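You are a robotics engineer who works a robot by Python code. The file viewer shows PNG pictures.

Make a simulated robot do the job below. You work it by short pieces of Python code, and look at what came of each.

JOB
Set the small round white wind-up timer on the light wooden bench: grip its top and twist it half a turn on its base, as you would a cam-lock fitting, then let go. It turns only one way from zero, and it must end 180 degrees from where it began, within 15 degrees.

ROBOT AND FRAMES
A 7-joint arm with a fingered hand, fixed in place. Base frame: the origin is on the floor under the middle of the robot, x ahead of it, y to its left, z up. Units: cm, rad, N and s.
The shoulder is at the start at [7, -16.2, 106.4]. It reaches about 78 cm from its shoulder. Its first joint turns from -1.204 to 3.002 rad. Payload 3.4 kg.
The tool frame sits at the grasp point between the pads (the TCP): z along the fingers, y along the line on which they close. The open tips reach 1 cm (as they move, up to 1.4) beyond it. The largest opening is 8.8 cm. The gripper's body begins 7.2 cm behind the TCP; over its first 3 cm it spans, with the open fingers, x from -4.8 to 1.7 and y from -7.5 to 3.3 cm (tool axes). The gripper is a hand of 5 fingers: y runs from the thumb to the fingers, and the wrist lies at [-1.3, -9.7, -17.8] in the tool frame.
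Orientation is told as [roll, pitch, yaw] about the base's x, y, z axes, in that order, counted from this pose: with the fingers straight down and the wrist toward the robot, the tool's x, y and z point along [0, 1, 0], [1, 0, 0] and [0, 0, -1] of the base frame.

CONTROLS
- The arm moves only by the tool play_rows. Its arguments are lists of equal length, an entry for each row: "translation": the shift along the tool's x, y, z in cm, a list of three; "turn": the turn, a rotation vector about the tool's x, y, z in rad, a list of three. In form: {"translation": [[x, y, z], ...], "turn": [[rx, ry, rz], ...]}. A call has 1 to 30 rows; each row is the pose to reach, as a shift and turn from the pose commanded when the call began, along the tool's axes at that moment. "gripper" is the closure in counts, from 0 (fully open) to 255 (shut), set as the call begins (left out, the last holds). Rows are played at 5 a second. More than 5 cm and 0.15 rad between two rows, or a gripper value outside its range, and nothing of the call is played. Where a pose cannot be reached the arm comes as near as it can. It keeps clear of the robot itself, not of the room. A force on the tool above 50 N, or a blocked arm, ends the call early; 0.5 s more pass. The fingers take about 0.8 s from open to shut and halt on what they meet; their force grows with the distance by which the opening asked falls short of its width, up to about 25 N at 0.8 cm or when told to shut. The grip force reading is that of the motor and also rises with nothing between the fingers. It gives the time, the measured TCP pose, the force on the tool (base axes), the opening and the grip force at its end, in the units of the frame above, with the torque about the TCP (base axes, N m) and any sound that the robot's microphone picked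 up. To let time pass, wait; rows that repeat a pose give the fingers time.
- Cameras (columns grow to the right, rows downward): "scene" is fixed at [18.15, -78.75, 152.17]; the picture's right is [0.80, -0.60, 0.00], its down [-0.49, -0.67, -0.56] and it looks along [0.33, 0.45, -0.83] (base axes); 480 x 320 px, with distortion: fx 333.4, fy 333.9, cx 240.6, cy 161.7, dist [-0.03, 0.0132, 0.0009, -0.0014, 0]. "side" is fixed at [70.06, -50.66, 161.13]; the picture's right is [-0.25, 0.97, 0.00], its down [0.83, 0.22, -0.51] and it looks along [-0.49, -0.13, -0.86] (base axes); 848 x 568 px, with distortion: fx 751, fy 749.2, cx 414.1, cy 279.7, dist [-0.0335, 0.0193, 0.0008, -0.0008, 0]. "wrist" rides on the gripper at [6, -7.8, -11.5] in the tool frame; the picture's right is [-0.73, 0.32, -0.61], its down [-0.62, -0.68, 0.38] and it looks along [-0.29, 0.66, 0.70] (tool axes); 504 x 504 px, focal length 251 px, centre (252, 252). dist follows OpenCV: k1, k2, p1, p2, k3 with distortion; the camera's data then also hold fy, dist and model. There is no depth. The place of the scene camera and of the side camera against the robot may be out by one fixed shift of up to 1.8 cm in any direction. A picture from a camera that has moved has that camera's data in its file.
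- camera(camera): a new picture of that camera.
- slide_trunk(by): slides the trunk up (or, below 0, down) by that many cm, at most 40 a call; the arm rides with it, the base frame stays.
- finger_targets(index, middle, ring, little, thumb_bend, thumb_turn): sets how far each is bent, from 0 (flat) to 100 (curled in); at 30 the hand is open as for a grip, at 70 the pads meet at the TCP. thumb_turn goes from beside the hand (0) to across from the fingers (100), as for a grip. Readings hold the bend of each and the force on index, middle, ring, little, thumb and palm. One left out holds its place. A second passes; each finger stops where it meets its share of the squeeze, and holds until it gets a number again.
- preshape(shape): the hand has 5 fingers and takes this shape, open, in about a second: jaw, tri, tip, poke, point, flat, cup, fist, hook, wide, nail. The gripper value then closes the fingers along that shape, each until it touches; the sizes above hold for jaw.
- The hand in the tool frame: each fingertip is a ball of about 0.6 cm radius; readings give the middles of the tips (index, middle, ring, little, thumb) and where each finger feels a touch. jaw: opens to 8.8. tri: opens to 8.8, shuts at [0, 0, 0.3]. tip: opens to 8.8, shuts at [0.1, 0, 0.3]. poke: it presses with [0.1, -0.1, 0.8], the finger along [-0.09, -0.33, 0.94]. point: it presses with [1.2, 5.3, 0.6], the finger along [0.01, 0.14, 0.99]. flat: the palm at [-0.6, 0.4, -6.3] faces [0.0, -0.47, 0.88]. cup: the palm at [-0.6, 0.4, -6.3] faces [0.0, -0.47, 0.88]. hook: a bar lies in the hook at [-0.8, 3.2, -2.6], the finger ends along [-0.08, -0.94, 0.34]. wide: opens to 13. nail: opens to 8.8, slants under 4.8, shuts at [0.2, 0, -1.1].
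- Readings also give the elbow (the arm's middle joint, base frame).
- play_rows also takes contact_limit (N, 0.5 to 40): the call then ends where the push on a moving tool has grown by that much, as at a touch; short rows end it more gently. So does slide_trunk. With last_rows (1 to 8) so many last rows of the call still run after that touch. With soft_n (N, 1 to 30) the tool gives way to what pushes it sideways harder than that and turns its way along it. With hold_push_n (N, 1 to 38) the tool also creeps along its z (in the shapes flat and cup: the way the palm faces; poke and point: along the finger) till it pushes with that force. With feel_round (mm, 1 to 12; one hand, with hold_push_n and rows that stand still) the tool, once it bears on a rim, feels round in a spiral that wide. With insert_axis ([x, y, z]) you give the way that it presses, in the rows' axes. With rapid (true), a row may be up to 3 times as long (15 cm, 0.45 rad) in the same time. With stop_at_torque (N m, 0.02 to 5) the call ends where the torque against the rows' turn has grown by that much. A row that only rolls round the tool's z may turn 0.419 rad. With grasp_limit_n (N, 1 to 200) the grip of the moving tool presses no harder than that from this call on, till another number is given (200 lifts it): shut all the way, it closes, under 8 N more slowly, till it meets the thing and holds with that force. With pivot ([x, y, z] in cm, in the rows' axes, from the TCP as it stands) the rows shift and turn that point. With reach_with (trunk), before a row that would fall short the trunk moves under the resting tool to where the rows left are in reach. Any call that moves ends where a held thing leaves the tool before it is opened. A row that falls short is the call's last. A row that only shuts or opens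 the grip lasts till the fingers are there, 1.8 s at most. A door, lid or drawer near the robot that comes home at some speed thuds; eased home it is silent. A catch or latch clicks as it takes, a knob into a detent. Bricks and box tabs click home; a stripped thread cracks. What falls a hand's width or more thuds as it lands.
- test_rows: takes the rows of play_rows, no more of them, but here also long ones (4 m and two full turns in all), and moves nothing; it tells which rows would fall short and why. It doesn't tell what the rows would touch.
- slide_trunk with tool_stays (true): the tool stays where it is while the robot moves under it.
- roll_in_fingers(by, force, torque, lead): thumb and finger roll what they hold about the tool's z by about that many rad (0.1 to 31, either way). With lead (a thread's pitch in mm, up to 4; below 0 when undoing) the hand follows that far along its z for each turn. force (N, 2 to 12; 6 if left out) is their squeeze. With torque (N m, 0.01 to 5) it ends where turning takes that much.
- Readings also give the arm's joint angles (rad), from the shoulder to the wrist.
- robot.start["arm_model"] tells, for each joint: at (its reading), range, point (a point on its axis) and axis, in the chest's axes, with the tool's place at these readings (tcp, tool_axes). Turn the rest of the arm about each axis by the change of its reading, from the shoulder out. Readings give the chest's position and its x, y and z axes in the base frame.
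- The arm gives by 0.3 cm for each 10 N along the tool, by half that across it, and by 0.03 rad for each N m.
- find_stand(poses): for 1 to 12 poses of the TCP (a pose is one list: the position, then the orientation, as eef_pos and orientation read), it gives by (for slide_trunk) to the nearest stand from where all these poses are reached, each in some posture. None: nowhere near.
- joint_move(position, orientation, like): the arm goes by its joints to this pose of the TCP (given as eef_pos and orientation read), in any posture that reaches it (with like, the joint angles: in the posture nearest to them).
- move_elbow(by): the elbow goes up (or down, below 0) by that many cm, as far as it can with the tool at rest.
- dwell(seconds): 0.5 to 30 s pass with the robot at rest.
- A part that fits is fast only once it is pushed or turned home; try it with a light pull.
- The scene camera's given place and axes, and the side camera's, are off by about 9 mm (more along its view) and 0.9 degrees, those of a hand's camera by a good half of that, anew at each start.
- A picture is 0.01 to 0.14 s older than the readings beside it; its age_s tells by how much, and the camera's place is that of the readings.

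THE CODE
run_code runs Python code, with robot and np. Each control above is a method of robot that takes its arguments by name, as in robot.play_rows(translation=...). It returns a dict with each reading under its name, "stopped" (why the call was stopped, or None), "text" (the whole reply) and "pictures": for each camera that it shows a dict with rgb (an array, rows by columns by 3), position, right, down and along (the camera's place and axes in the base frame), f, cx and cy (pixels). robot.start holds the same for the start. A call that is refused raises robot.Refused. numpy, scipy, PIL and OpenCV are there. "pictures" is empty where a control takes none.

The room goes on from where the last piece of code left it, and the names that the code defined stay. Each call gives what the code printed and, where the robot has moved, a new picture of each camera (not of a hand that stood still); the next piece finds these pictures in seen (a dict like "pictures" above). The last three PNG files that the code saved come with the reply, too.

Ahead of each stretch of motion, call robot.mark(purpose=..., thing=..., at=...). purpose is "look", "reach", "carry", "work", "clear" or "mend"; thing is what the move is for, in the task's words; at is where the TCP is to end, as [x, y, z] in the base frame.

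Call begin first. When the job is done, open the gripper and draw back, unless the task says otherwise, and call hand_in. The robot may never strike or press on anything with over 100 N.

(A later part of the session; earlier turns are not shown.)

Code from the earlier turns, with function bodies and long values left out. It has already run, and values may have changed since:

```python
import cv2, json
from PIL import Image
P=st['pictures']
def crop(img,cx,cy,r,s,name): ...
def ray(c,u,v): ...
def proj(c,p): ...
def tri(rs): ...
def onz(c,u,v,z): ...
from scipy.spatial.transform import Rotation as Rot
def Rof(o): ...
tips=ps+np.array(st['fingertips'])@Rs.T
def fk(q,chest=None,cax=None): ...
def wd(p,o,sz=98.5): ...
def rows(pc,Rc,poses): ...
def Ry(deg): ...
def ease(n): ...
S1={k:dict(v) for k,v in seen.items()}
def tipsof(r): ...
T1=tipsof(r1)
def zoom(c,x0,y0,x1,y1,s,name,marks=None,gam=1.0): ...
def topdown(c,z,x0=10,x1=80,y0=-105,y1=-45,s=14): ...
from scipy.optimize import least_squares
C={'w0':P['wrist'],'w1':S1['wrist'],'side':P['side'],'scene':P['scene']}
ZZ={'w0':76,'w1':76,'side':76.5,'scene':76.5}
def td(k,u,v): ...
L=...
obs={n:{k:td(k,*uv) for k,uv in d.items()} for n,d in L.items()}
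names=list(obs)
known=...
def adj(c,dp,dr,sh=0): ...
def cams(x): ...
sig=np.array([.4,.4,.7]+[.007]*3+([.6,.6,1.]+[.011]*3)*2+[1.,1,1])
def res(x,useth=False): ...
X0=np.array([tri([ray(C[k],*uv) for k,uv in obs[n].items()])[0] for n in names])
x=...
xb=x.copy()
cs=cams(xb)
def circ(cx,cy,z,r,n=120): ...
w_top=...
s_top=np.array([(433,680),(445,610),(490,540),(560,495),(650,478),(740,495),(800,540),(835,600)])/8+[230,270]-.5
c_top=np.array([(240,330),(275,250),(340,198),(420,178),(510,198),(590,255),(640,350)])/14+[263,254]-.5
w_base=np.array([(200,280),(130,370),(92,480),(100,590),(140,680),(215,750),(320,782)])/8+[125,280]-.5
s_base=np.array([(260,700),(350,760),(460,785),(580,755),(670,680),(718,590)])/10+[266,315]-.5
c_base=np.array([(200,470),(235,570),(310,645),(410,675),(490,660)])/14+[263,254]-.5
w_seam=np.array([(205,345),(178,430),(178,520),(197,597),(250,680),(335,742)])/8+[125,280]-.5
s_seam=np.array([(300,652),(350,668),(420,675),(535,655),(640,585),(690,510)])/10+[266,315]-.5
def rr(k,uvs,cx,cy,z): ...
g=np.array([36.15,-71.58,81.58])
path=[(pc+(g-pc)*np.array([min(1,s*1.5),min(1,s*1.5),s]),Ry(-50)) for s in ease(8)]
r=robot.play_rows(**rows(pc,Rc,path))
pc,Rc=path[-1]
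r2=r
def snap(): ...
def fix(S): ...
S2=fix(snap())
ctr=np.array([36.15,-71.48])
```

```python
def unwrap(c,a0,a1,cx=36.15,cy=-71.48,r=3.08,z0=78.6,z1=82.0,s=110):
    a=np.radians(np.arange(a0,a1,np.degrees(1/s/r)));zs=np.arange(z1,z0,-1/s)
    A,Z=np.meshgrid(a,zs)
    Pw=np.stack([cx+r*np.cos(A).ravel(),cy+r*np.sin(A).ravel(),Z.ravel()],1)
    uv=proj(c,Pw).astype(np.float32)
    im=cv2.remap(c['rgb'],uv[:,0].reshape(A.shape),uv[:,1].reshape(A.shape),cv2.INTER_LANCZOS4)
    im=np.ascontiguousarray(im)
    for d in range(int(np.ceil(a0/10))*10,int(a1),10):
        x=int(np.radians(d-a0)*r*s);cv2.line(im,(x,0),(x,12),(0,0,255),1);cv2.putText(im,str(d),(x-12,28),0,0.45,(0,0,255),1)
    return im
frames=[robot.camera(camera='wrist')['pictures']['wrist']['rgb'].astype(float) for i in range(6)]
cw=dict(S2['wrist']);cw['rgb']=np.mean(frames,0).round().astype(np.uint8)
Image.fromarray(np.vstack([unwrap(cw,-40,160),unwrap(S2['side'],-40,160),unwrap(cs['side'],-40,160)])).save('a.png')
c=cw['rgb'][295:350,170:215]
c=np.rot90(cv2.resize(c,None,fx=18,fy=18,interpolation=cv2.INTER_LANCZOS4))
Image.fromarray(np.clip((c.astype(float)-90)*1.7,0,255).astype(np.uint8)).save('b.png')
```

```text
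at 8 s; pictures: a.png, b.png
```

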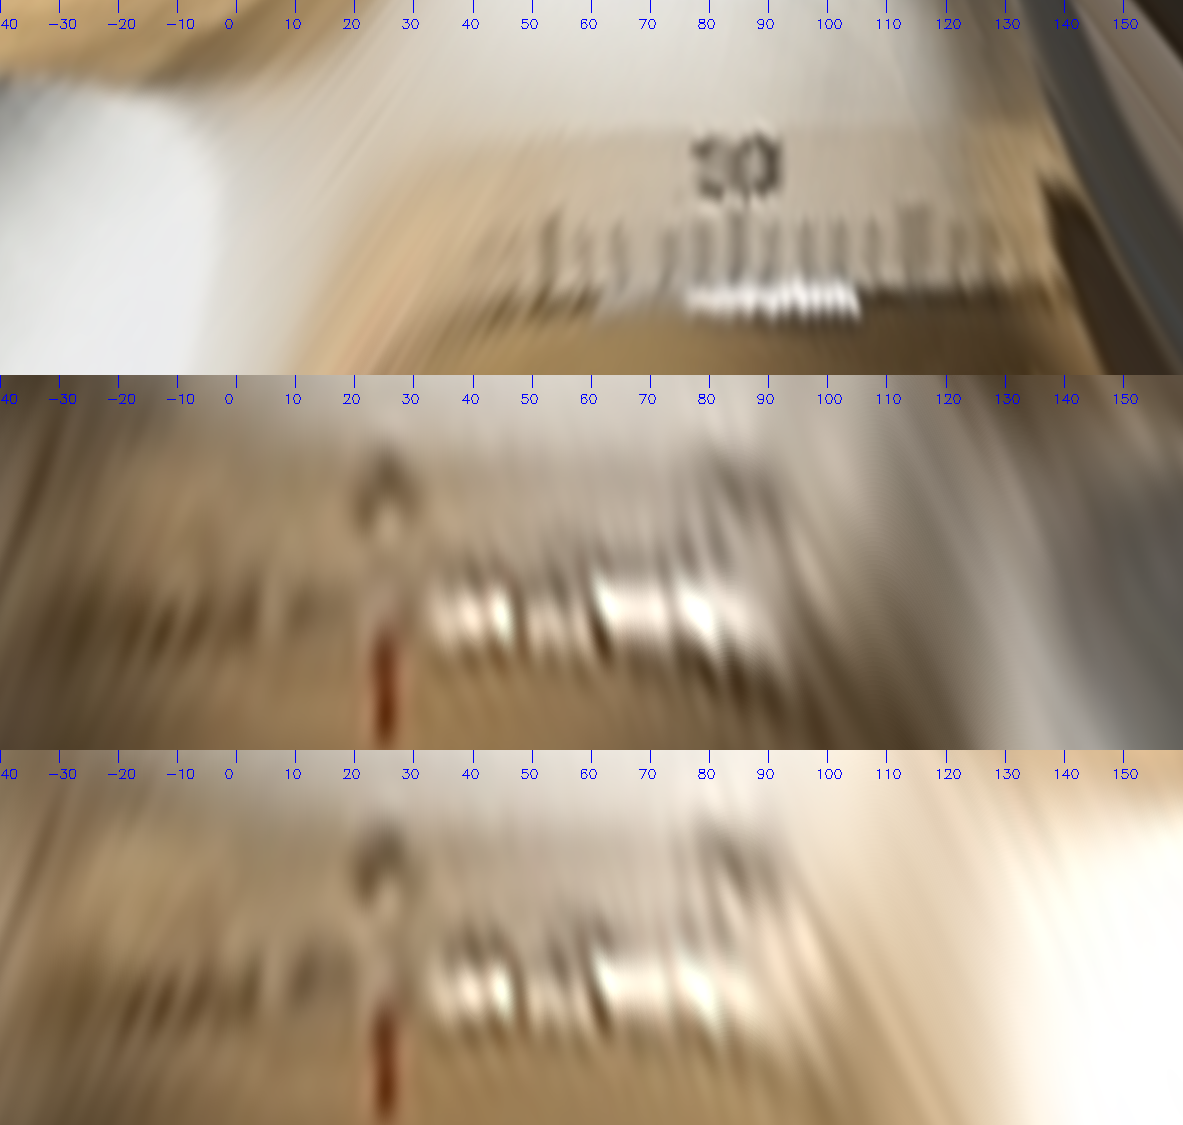

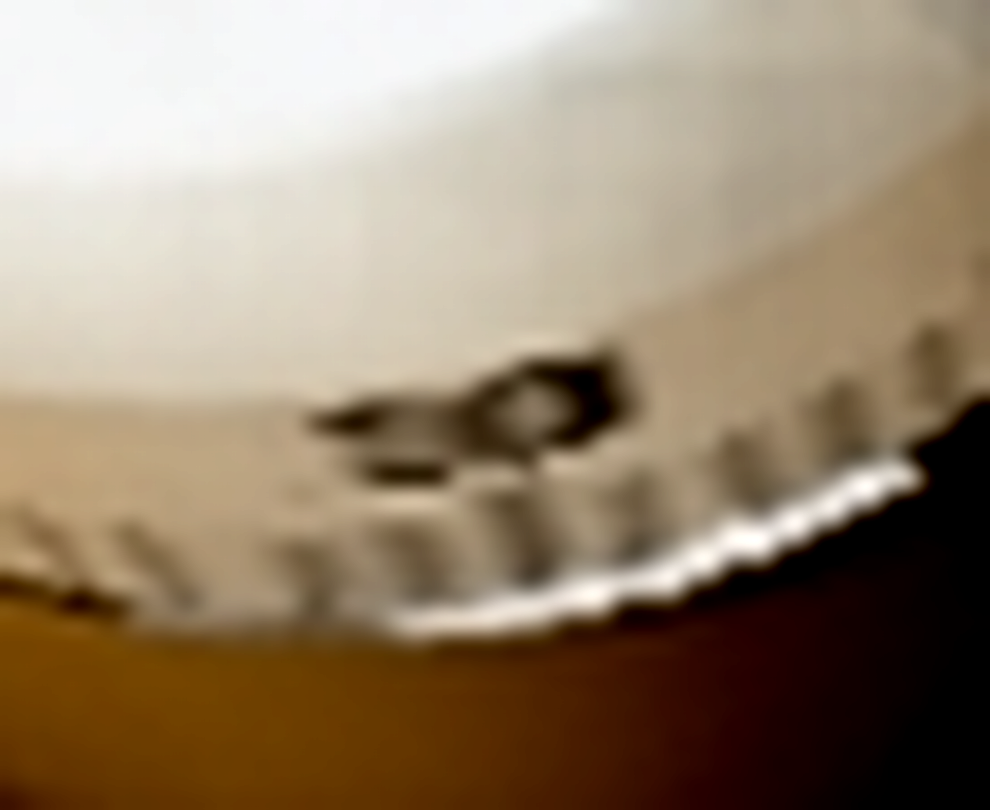

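```python
import glob,subprocess
from PIL import ImageFont,ImageDraw
fonts=[f for f in glob.glob('/usr/share/fonts/**/*.ttf',recursive=True)]
try:
    import matplotlib,os
    fonts+=glob.glob(os.path.join(matplotlib.get_data_path(),'fonts/ttf/DejaVuSans*.ttf'))
except Exception as e: print(e)
print(fonts[:40])
gray=cw['rgb'].astype(float).mean(2)
np.set_printoptions(linewidth=200)
print(gray[308:334,184:199].round().astype(int))
c=np.rot90(cv2.resize(cw['rgb'][305:337,180:203],None,fx=30,fy=30,interpolation=cv2.INTER_NEAREST))
Image.fromarray(np.clip((c.astype(float)-90)*1.7,0,255).astype(np.uint8)).save('b.png')
```

```text
No module named 'matplotlib'
[]
[[175 177 182 184 184 186 185 184 190 204 207 209 211 213 215]
 [167 175 182 183 184 184 182 182 189 204 207 209 211 212 214]
 [158 177 184 180 183 184 183 183 186 203 206 209 211 213 214]
 [148 175 182 174 181 185 184 176 186 204 207 208 211 212 214]
 [150 176 183 176 182 185 175 145 184 206 207 208 210 213 213]
 [158 172 182 182 177 174 162 118 180 204 207 208 210 212 213]
 [167 173 183 184 163 159 147  99 156 198 207 207 209 211 212]
 [163 163 181 181 135 143 140 105 136 194 207 207 208 209 210]
 [152 153 184 183 110 138 144 128 136 192 207 207 208 209 209]
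 [142 147 184 186 106 142 149 142 144 187 206 206 208 208 209]
 [141 152 184 186 106 142 149 141 148 185 204 206 207 207 208]
 [152 163 184 182 121 139 138 131 143 186 202 205 206 206 207]
 [165 172 179 179 168 141 125 118 129 179 200 205 205 206 206]
 [171 168 163 164 179 136 112 109 113 149 195 206 204 204 204]
 [158 153 144 150 180 136 113 121 119 117 181 205 203 202 203]
 [143 138 131 141 174 126 121 138 139 121 152 200 204 201 202]
 [129 133 137 146 156 129 131 152 158 135 117 192 204 200 201]
 [136 145 153 160 173 174 120 142 147 118 102 187 203 198 198]
 [152 161 168 171 182 183 103 113 120  96 101 180 200 198 197]
 [167 174 173 170 181 181 119  88  89  77  96 169 192 196 196]
 [165 168 163 159 177 183 165  99  83  95 105 149 182 194 196]
 [145 154 151 148 167 183 181 135 115 130 140 159 178 188 193]
 [132 141 144 143 154 177 182 163 151 160 169 177 178 182 191]
 [155 148 154 156 162 177 181 180 178 178 178 178 177 179 188]
 [183 161 165 169 171 176 180 179 180 179 177 177 177 177 183]
 [216 180 175 176 171 169 178 178 178 177 177 177 177 177 181]]
at 8 s; pictures: b.png
```

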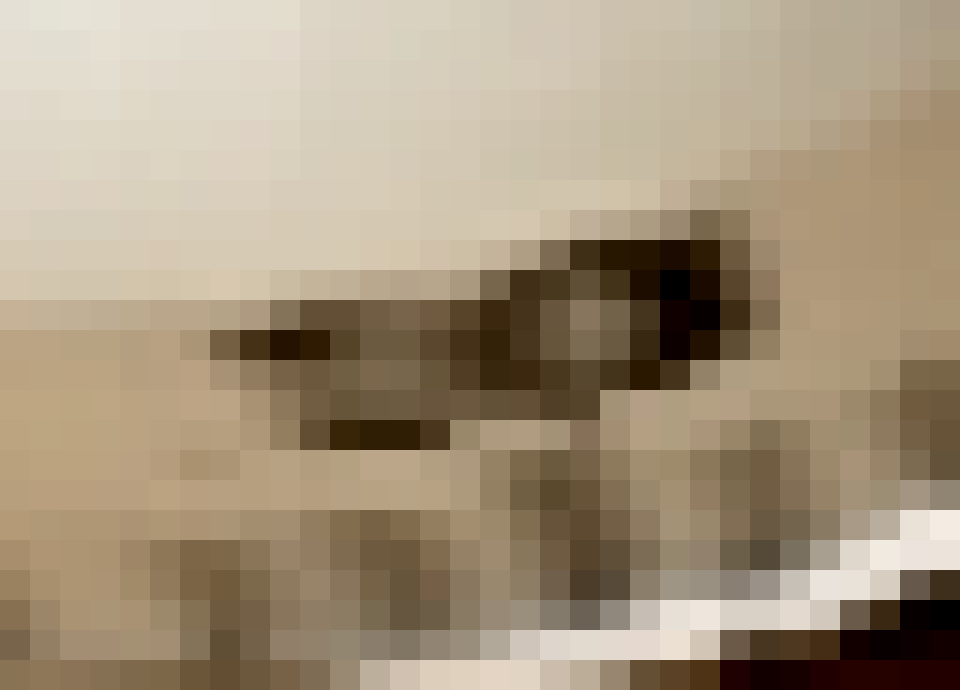

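```python
from scipy.ndimage import map_coordinates, gaussian_filter
from scipy.optimize import minimize
u0,u1,v0,v1=185,199,309,333
ss=5
U,V=np.meshgrid(np.arange((u0-2)*ss,(u1+2)*ss)/ss-0.4,np.arange((v0-2)*ss,(v1+2)*ss)/ss-0.4)
d=((U-252)/cw['f'])[...,None]*cw['right']+((V-252)/cw['f'])[...,None]*cw['down']+cw['along']
o=cw['position']-np.array([36.15,-71.48,0])
a_=d[...,0]**2+d[...,1]**2;b_=2*(o[0]*d[...,0]+o[1]*d[...,1]);c_=o[0]**2+o[1]**2-3.08**2
t=(-b_-np.sqrt(np.maximum(b_**2-4*a_*c_,0)))/(2*a_)
Q=o+d*t[...,None];AZ=np.degrees(np.arctan2(Q[...,1],Q[...,0]));ZQ=Q[...,2]
def down(im): 
    im=im.reshape(im.shape[0]//ss,ss,im.shape[1]//ss,ss).mean((1,3));return im[2:-2,2:-2]
az,zq=down(AZ),down(ZQ);G=gray[v0:v1,u0:u1]
mask=(zq>80.1)&(zq<80.9)&(az>73)&(az<96)
bg=np.where(zq>80.82,200,182)
def tmpl(txt,sw,serif=False):
    f=ImageFont.load_default(size=100);im=Image.new('L',(260,200),0);dr=ImageDraw.Draw(im);dr.text((40,30),txt,font=f,fill=255,stroke_width=sw,stroke_fill=255)
    A=np.array(im)/255.;ys,xs=np.nonzero(A>.5);A=A[ys.min():ys.max()+1,xs.min():xs.max()+1].copy()
    if serif: A[-(8+2*sw):,:int(A.shape[1]*.42)]=1
    return A
outs=[]
for txt,ser in (('10',False),('10',True),('50',False),('20',False),('30',False)):
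  best=None
  for sw in (1,3):
    A=tmpl(txt,sw,ser)
    def model(p):
        a0,a1,z0,z1,sk,bl,amp=p
        xx=(AZ+sk*(ZQ-80.5)-a0)/(a1-a0)*A.shape[1];yy=(z1-ZQ)/(z1-z0)*A.shape[0]
        m=map_coordinates(A,[yy,xx],order=1,cval=0)
        return bg-amp*down(gaussian_filter(m,abs(bl)*ss))
    s_=least_squares(lambda p:(model(p)-G)[mask],[77.5,92,80.2,80.78,0,.4,130],diff_step=1e-3,x_scale=[1,1,.05,.05,2,.1,20])
    e=np.sqrt(np.mean(s_.fun**2))
    if best is None or e<best[0]: best=(e,s_.x,model(s_.x))
  print(txt,ser,round(best[0],1),best[1].round(2));outs.append(best[2])
im=np.vstack([np.rot90(cv2.resize(m,None,fx=14,fy=14,interpolation=cv2.INTER_NEAREST)) for m in [G]+outs])
Image.fromarray(np.clip((im-70)*1.8,0,255).astype(np.uint8)).save('a.png')
```

```text
10 False 15.8 [ 76.51  91.87  80.23  80.71   1.47   1.1  135.55]
10 True 15.8 [ 76.68  91.84  80.23  80.72   1.36   0.9  119.64]
50 False 16.6 [7.7590e+01 9.1730e+01 8.0220e+01 8.0730e+01 3.0000e-02 8.1000e-01 1.1136e+02]
20 False 15.9 [ 77.06  91.86  80.23  80.71  -1.08   0.81 118.15]
30 False 16.4 [ 77.13  91.73  80.23  80.72   1.5    0.75 113.54]
at 8 s; pictures: a.png
```

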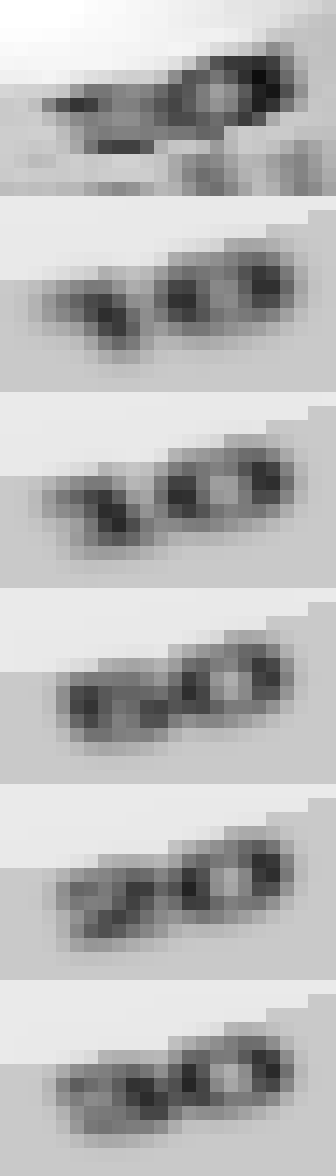

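```python
robot.mark(purpose="work",thing="grip and twist the timer's top",at=g.tolist())
r=robot.play_rows(translation=[[0,0,0]],turn=[[0,0,0]],gripper=255,grasp_limit_n=12);print(r['text'])
r3=r;print(tipsof(r).round(2))
S3=fix(snap())
zoom(S3['wrist'],150,220,330,420,6,'a.png',proj(S3['wrist'],tipsof(r3)[[0,1,4]]),0.8)
zoom(S3['side'],250,290,380,410,8,'b.png',proj(S3['side'],tipsof(r3)[[0,1,4]]),0.8)
```

```text
t: 9.6
eef_pos: [36.0, -71.29, 81.77]
orientation: [0.001, 0.008, -0.876]
ft_force: [-0.2, 0.6, 1.2]
mean force: [0.17, -0.09, 0.04]
moment: [0.04, 0.02, 0.0]
width: 5.57
gripper_force: 12.3
shape: tri
bend: [44.0, 44.0, 96.0, 97.0, 46.0, 99.0]
finger forces: [3.6, 3.5, 0.1, 0.0, 7.8, 0.1]
fingertips: [[0.74, 3.4, 0.33], [-0.83, 3.43, 0.33], [-2.1, -0.63, -4.64], [-3.02, -0.75, -5.3], [0.02, -3.45, 0.26]]
touch: [[0.66, 2.97, 0.4], [-0.67, 3.11, 0.4], -, -, [-0.01, -2.98, 0.44]]
joint angles: [1.566, 1.555, -1.857, 0.934, -1.606, 0.721, -2.794]
elbow: [10.07, -47.09, 105.25]
joints allow a turn about the tool's z of: [1.222, 0.0]
trunk travel left (down, up): [-54.6, 39.4]
chest position: [-0.01, -0.26, 105.89]
chest axes: [[1.0, 0.0, 0.0001], [0.0, 1.0, 0.0027], [-0.0001, -0.0027, 1.0]]
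[[ 38.74 -73.43  81.41]
 [ 37.56 -74.45  81.41]
 [ 34.   -72.18  86.41]
 [ 33.22 -72.68  87.07]
 [ 33.81 -68.63  81.54]]
at 10 s; pictures: scene, wrist, side, a.png, b.png
```

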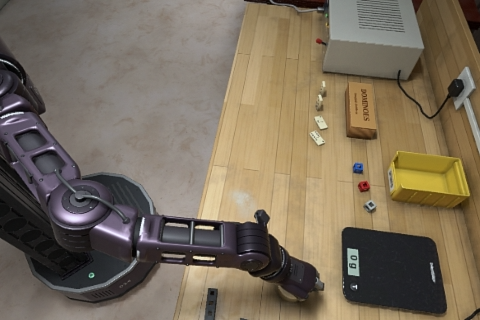

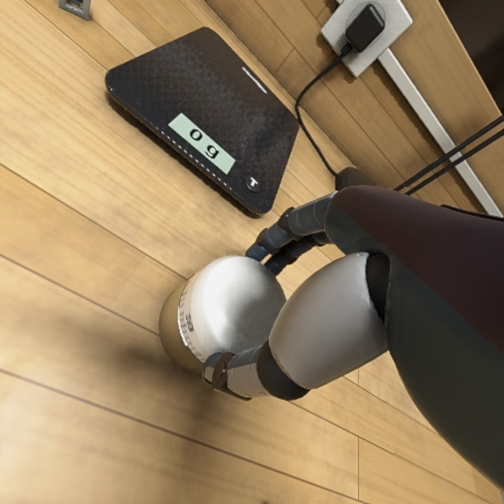

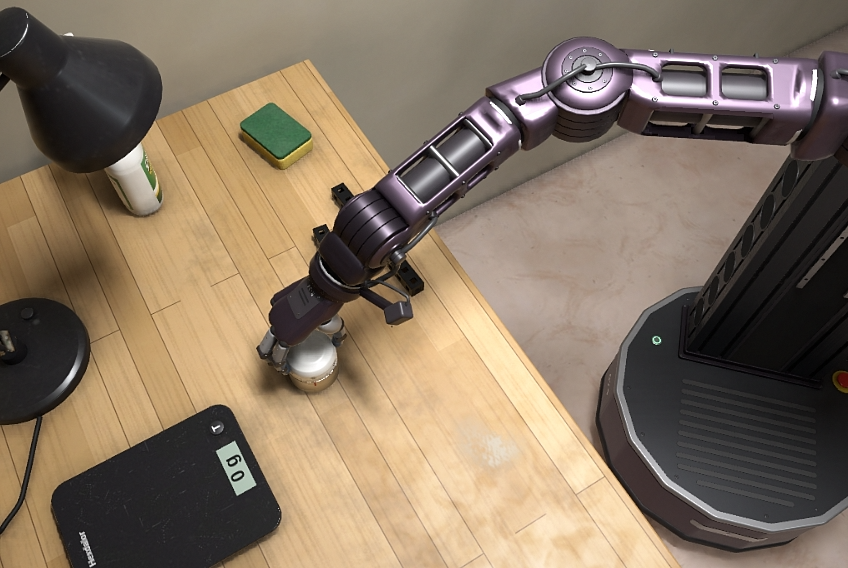

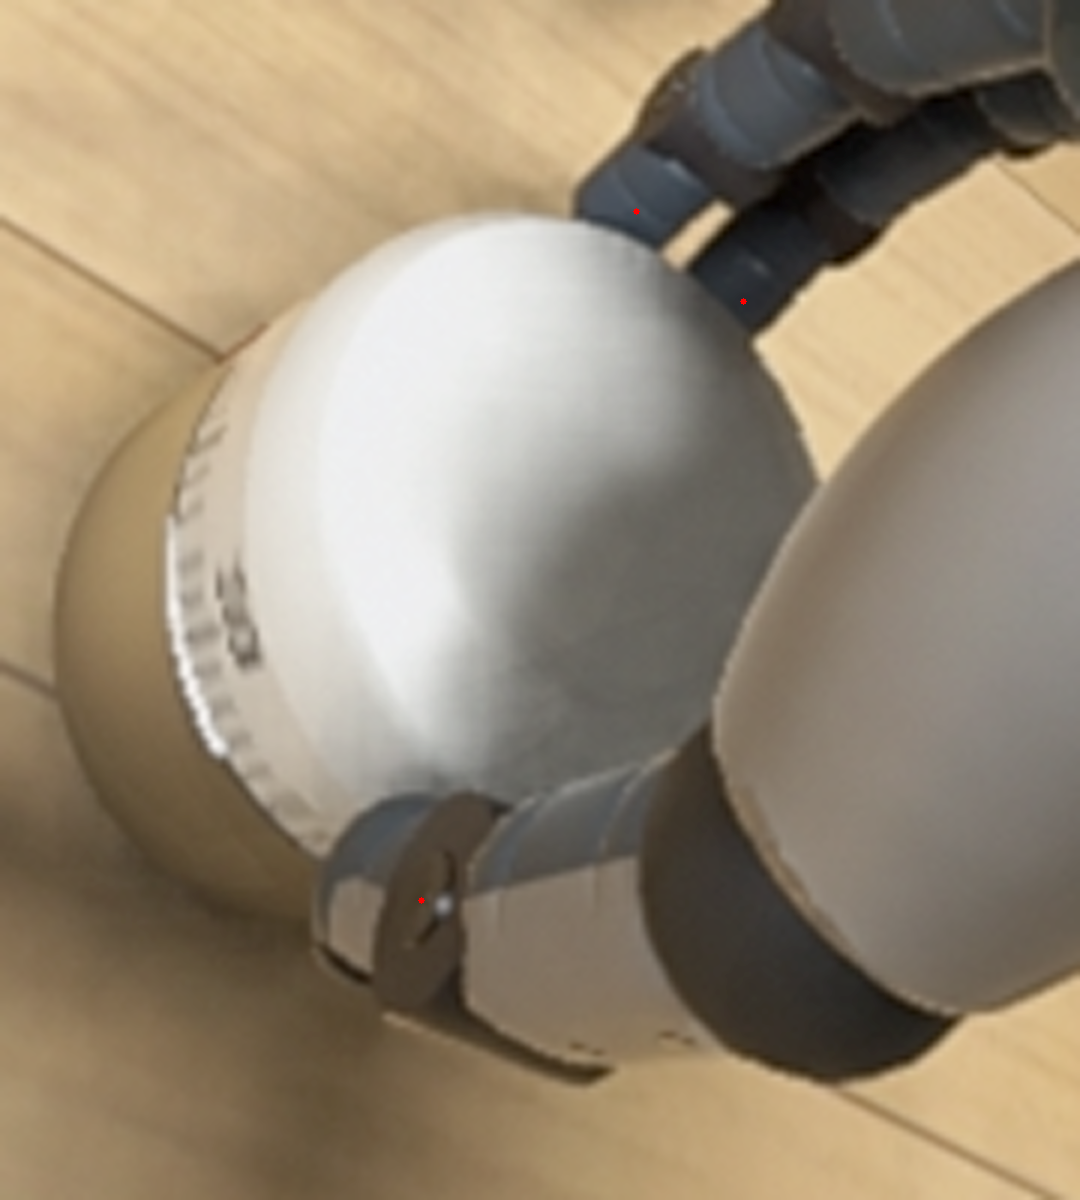

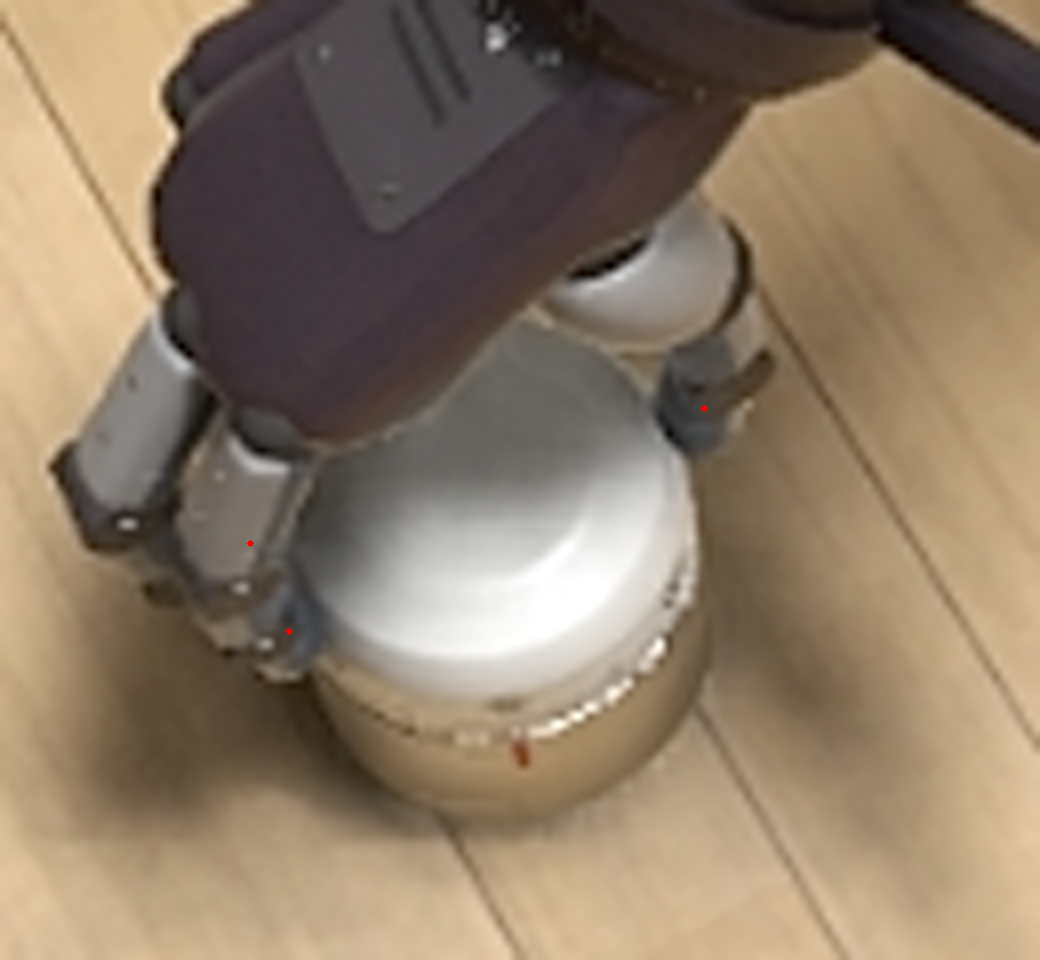

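```python
frames=[robot.camera(camera='wrist')['pictures']['wrist']['rgb'].astype(float) for i in range(6)]
cw3=dict(S3['wrist']);cw3['rgb']=np.mean(frames,0).round().astype(np.uint8)
Image.fromarray(np.vstack([unwrap(cw,-40,160),unwrap(cw3,-40,160),unwrap(S3['side'],-40,160)])).save('a.png')
c=np.rot90(cv2.resize(cw3['rgb'][307:339,178:201],None,fx=30,fy=30,interpolation=cv2.INTER_CUBIC))
Image.fromarray(np.clip((c.astype(float)-90)*1.7,0,255).astype(np.uint8)).save('b.png')
```

```text
at 10 s; pictures: a.png, b.png
```

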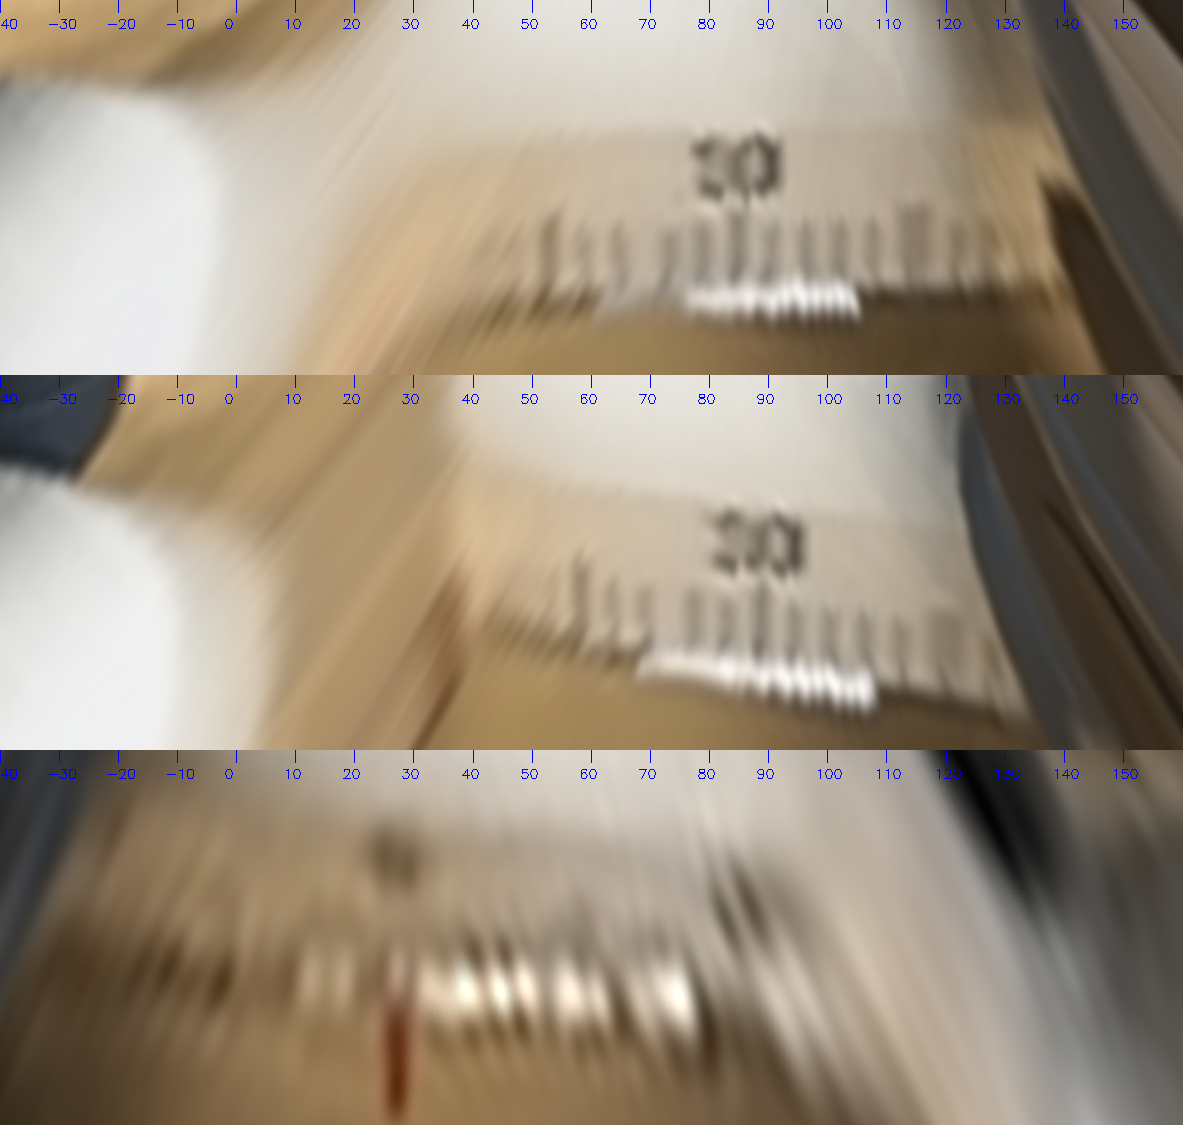

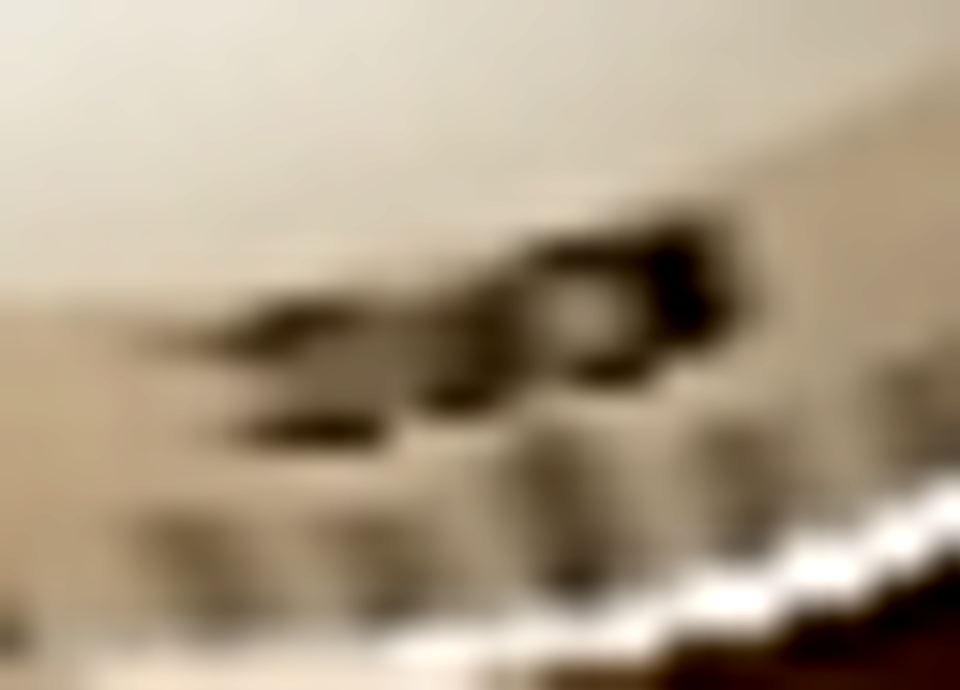

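```python
ang=[0,0,0]+list(np.radians(12)*np.arange(1,7)/6)
r=robot.play_rows(translation=[[0,0,0]]*len(ang),turn=[[0,0,float(a)] for a in ang],gripper=255,grasp_limit_n=20,hold_push_n=7,stop_at_torque=0.2)
print(r['text']);r4=r
S4=fix(snap())
Image.fromarray(np.vstack([unwrap(S4['wrist'],-40,160),unwrap(S3['side'],-40,160),unwrap(S4['side'],-40,160)])).save('a.png')
zoom(S4['side'],250,290,380,410,8,'b.png',None,0.8)
zoom(S4['wrist'],150,220,330,420,5,'c.png',None,0.8)
```

```text
t: 11.8
eef_pos: [35.99, -71.28, 81.76]
orientation: [0.003, -0.002, -1.078]
ft_force: [1.0, -1.4, 7.9]
moment: [0.06, 0.03, -0.01]
width: 5.32
gripper_force: 14.0
shape: tri
bend: [45.0, 44.0, 100.0, 100.0, 48.0, 99.0]
finger forces: [7.2, 6.7, 0.0, 0.0, 12.9, 0.0]
fingertips: [[0.83, 3.36, 0.25], [-0.71, 3.48, 0.3], [-2.07, -0.5, -5.2], [-2.98, -0.53, -5.69], [-0.06, -3.26, 0.21]]
touch: [[0.72, 3.04, 0.32], [-0.67, 3.12, 0.35], -, -, [-0.01, -3.0, 0.37]]
joint angles: [1.56, 1.545, -1.847, 0.988, -1.831, 0.792, -2.424]
elbow: [10.45, -46.77, 105.28]
joints allow a turn about the tool's z of: [1.047, -0.175]
trunk travel left (down, up): [-54.6, 39.4]
chest position: [-0.11, -0.25, 106.07]
chest axes: [[1.0, 0.0, 0.0004], [0.0, 1.0, 0.0018], [-0.0004, -0.0018, 1.0]]
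at 12 s; pictures: scene, wrist, side, a.png, b.png, c.png
```

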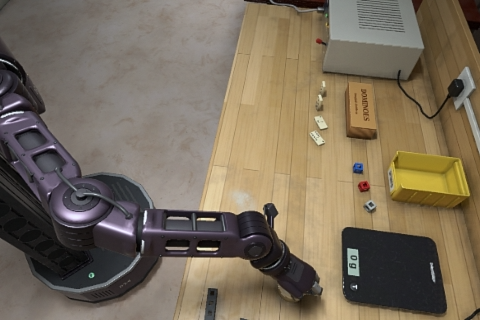

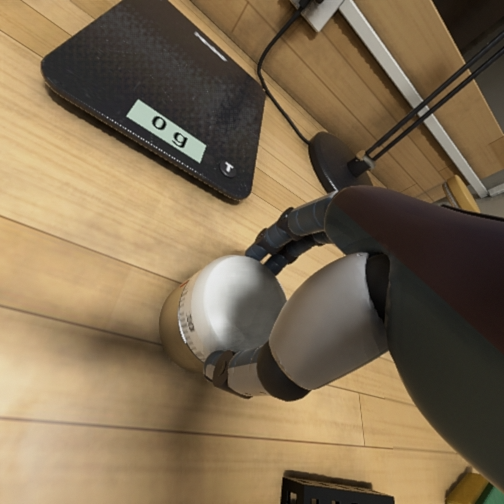

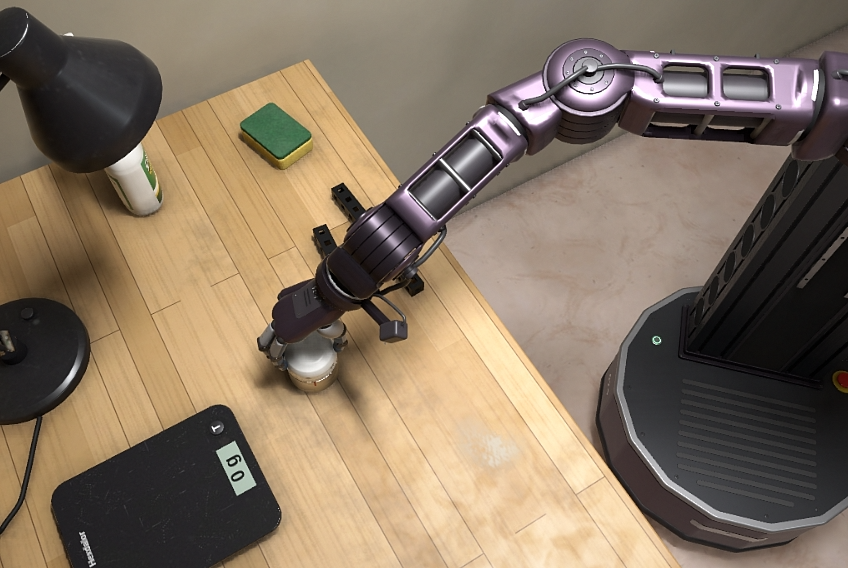

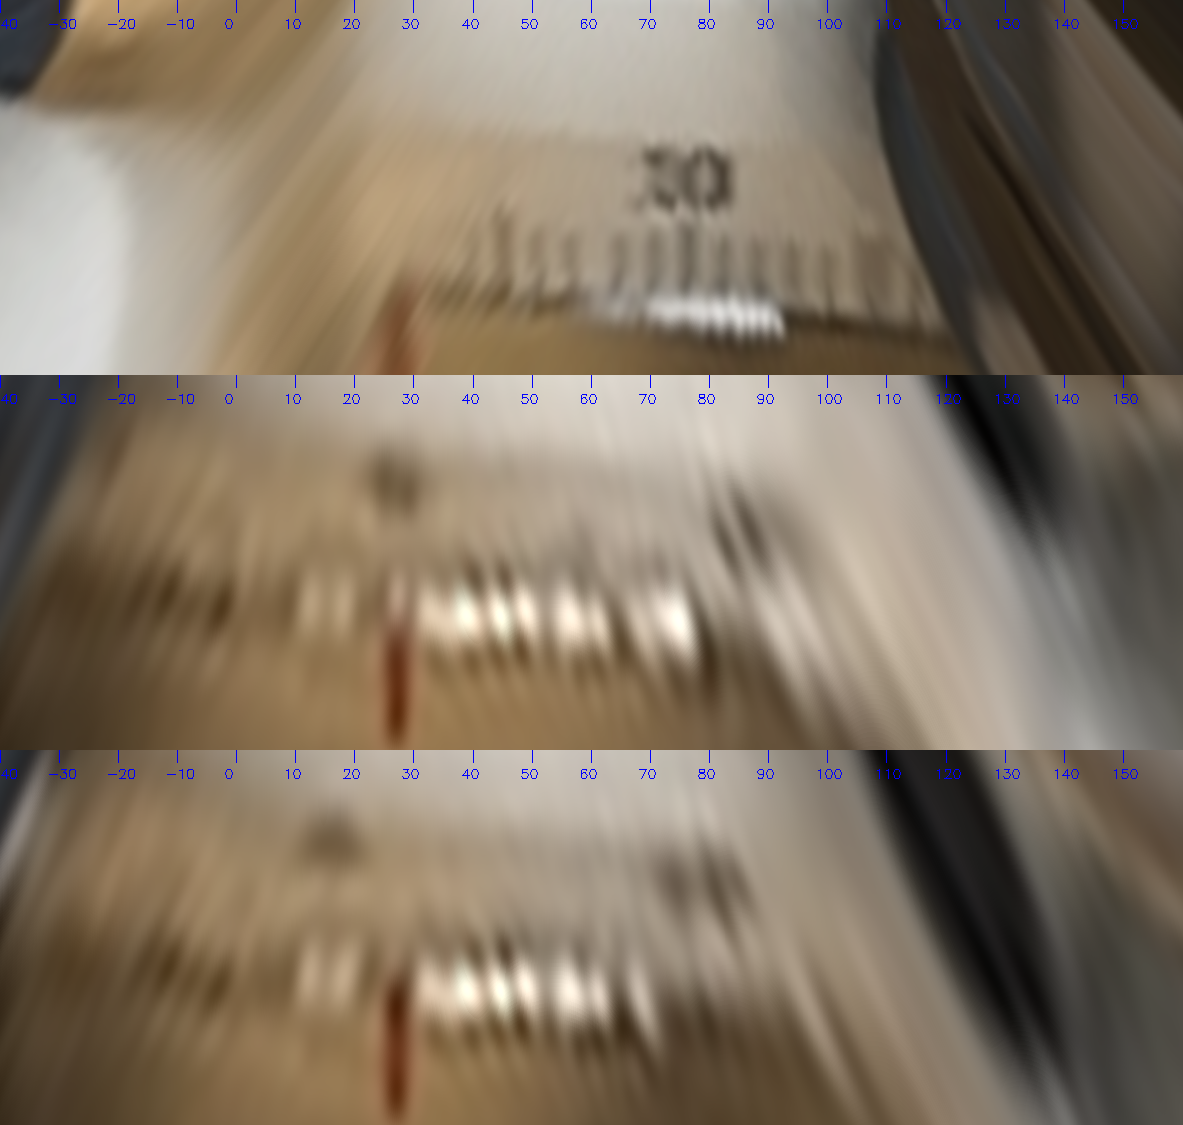

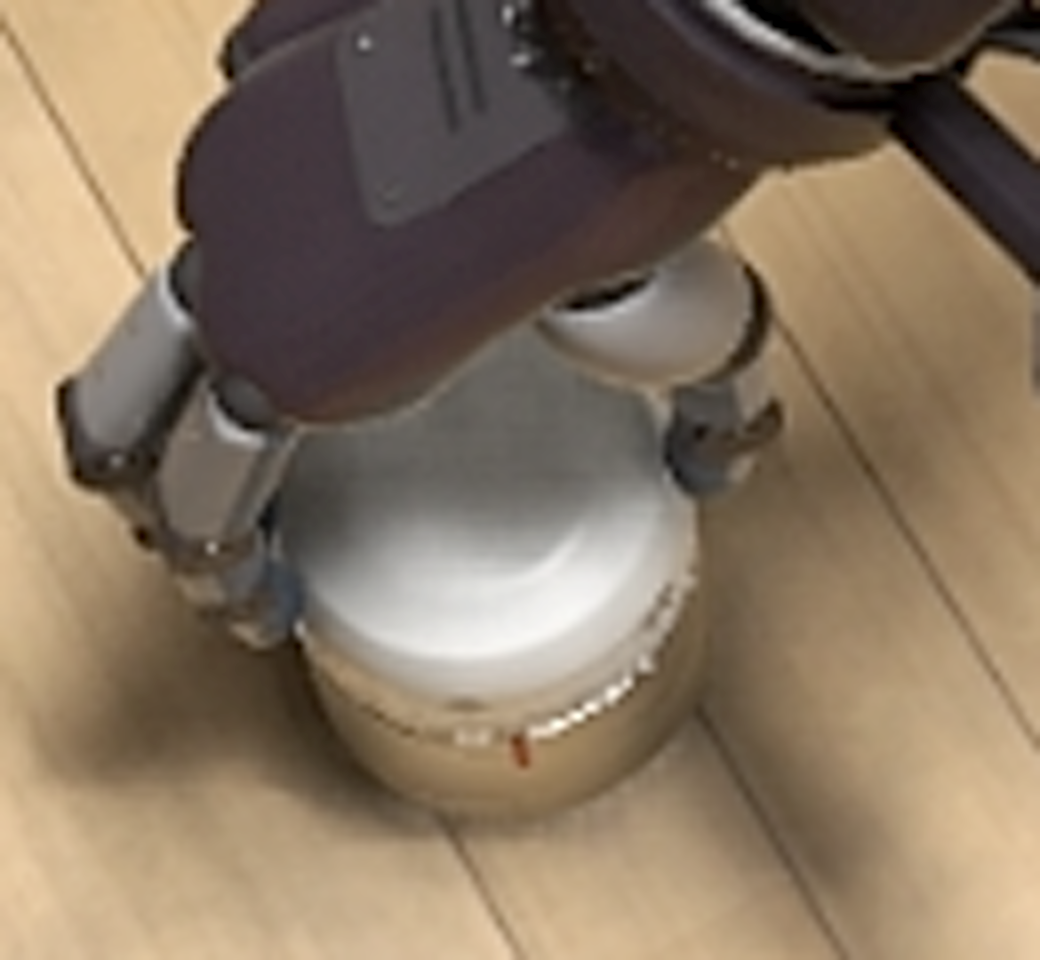

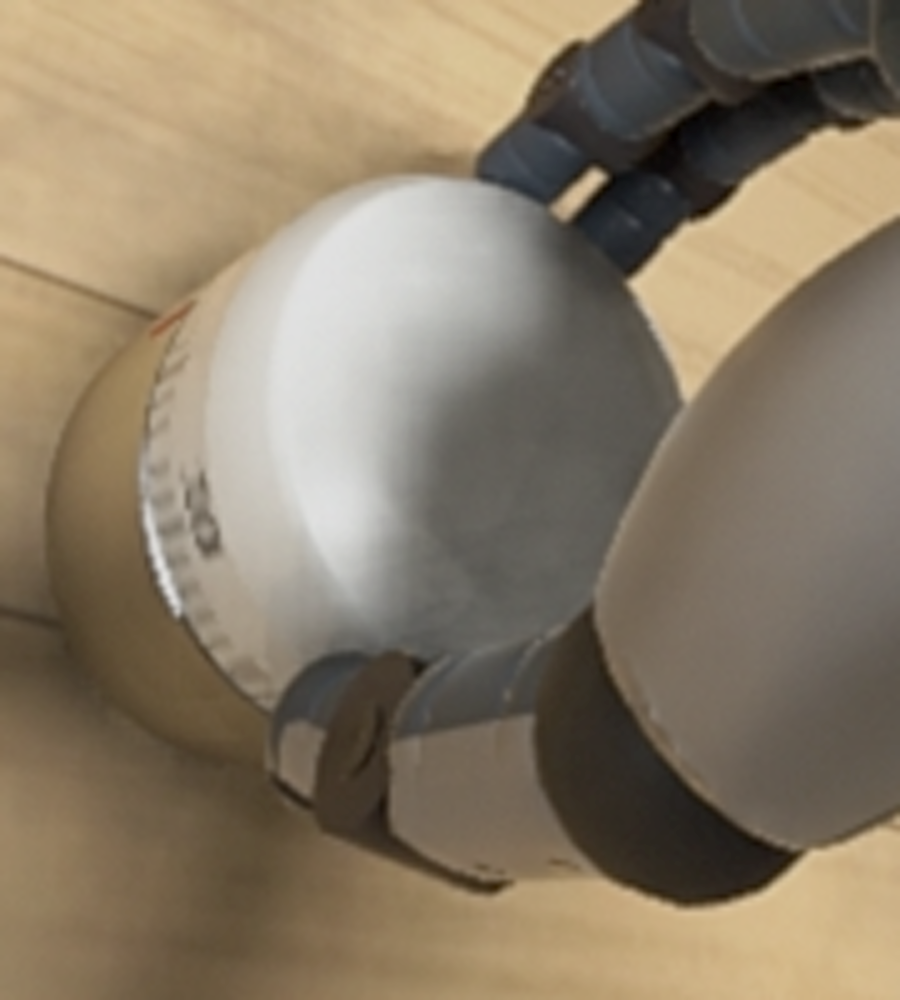

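```python
ang=np.radians(50)*ease(11)
r=robot.play_rows(translation=[[0,0,0]]*len(ang),turn=[[0,0,float(a)] for a in ang],hold_push_n=7,stop_at_torque=0.25)
print(r['text']);r5=r
S5=fix(snap())
Image.fromarray(np.vstack([unwrap(S5['wrist'],-60,140,36.1,-71.35),unwrap(S5['side'],-60,140,36.1,-71.35)])).save('a.png')
zoom(S5['wrist'],150,220,330,420,5,'c.png',None,0.8)
```

```text
t: 14.4
eef_pos: [36.2, -71.32, 81.53]
orientation: [-0.003, 0.004, -1.953]
ft_force: [0.1, -1.7, 6.5]
moment: [-0.04, -0.02, 0.02]
width: 5.19
gripper_force: 10.1
shape: tri
bend: [45.0, 44.0, 99.0, 100.0, 49.0, 100.0]
finger forces: [6.3, 5.7, 0.0, 0.0, 10.9, 0.0]
fingertips: [[0.83, 3.36, 0.25], [-0.71, 3.48, 0.3], [-2.12, -0.43, -5.26], [-2.98, -0.53, -5.69], [-0.06, -3.26, 0.21]]
touch: [[0.71, 2.92, 0.47], [-0.69, 3.14, 0.39], -, -, [0.03, -2.91, 0.45]]
joint angles: [1.497, 1.246, -1.824, 0.644, -1.981, 1.257, -1.637]
elbow: [19.28, -44.55, 104.47]
joints allow a turn about the tool's z of: [0.175, -1.047]
trunk travel left (down, up): [-54.6, 39.4]
chest position: [-0.06, -0.26, 106.07]
chest axes: [[1.0, -0.0001, -0.0001], [0.0001, 1.0, 0.0019], [0.0001, -0.0019, 1.0]]
at 15 s; pictures: scene, wrist, side, a.png, c.png
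```

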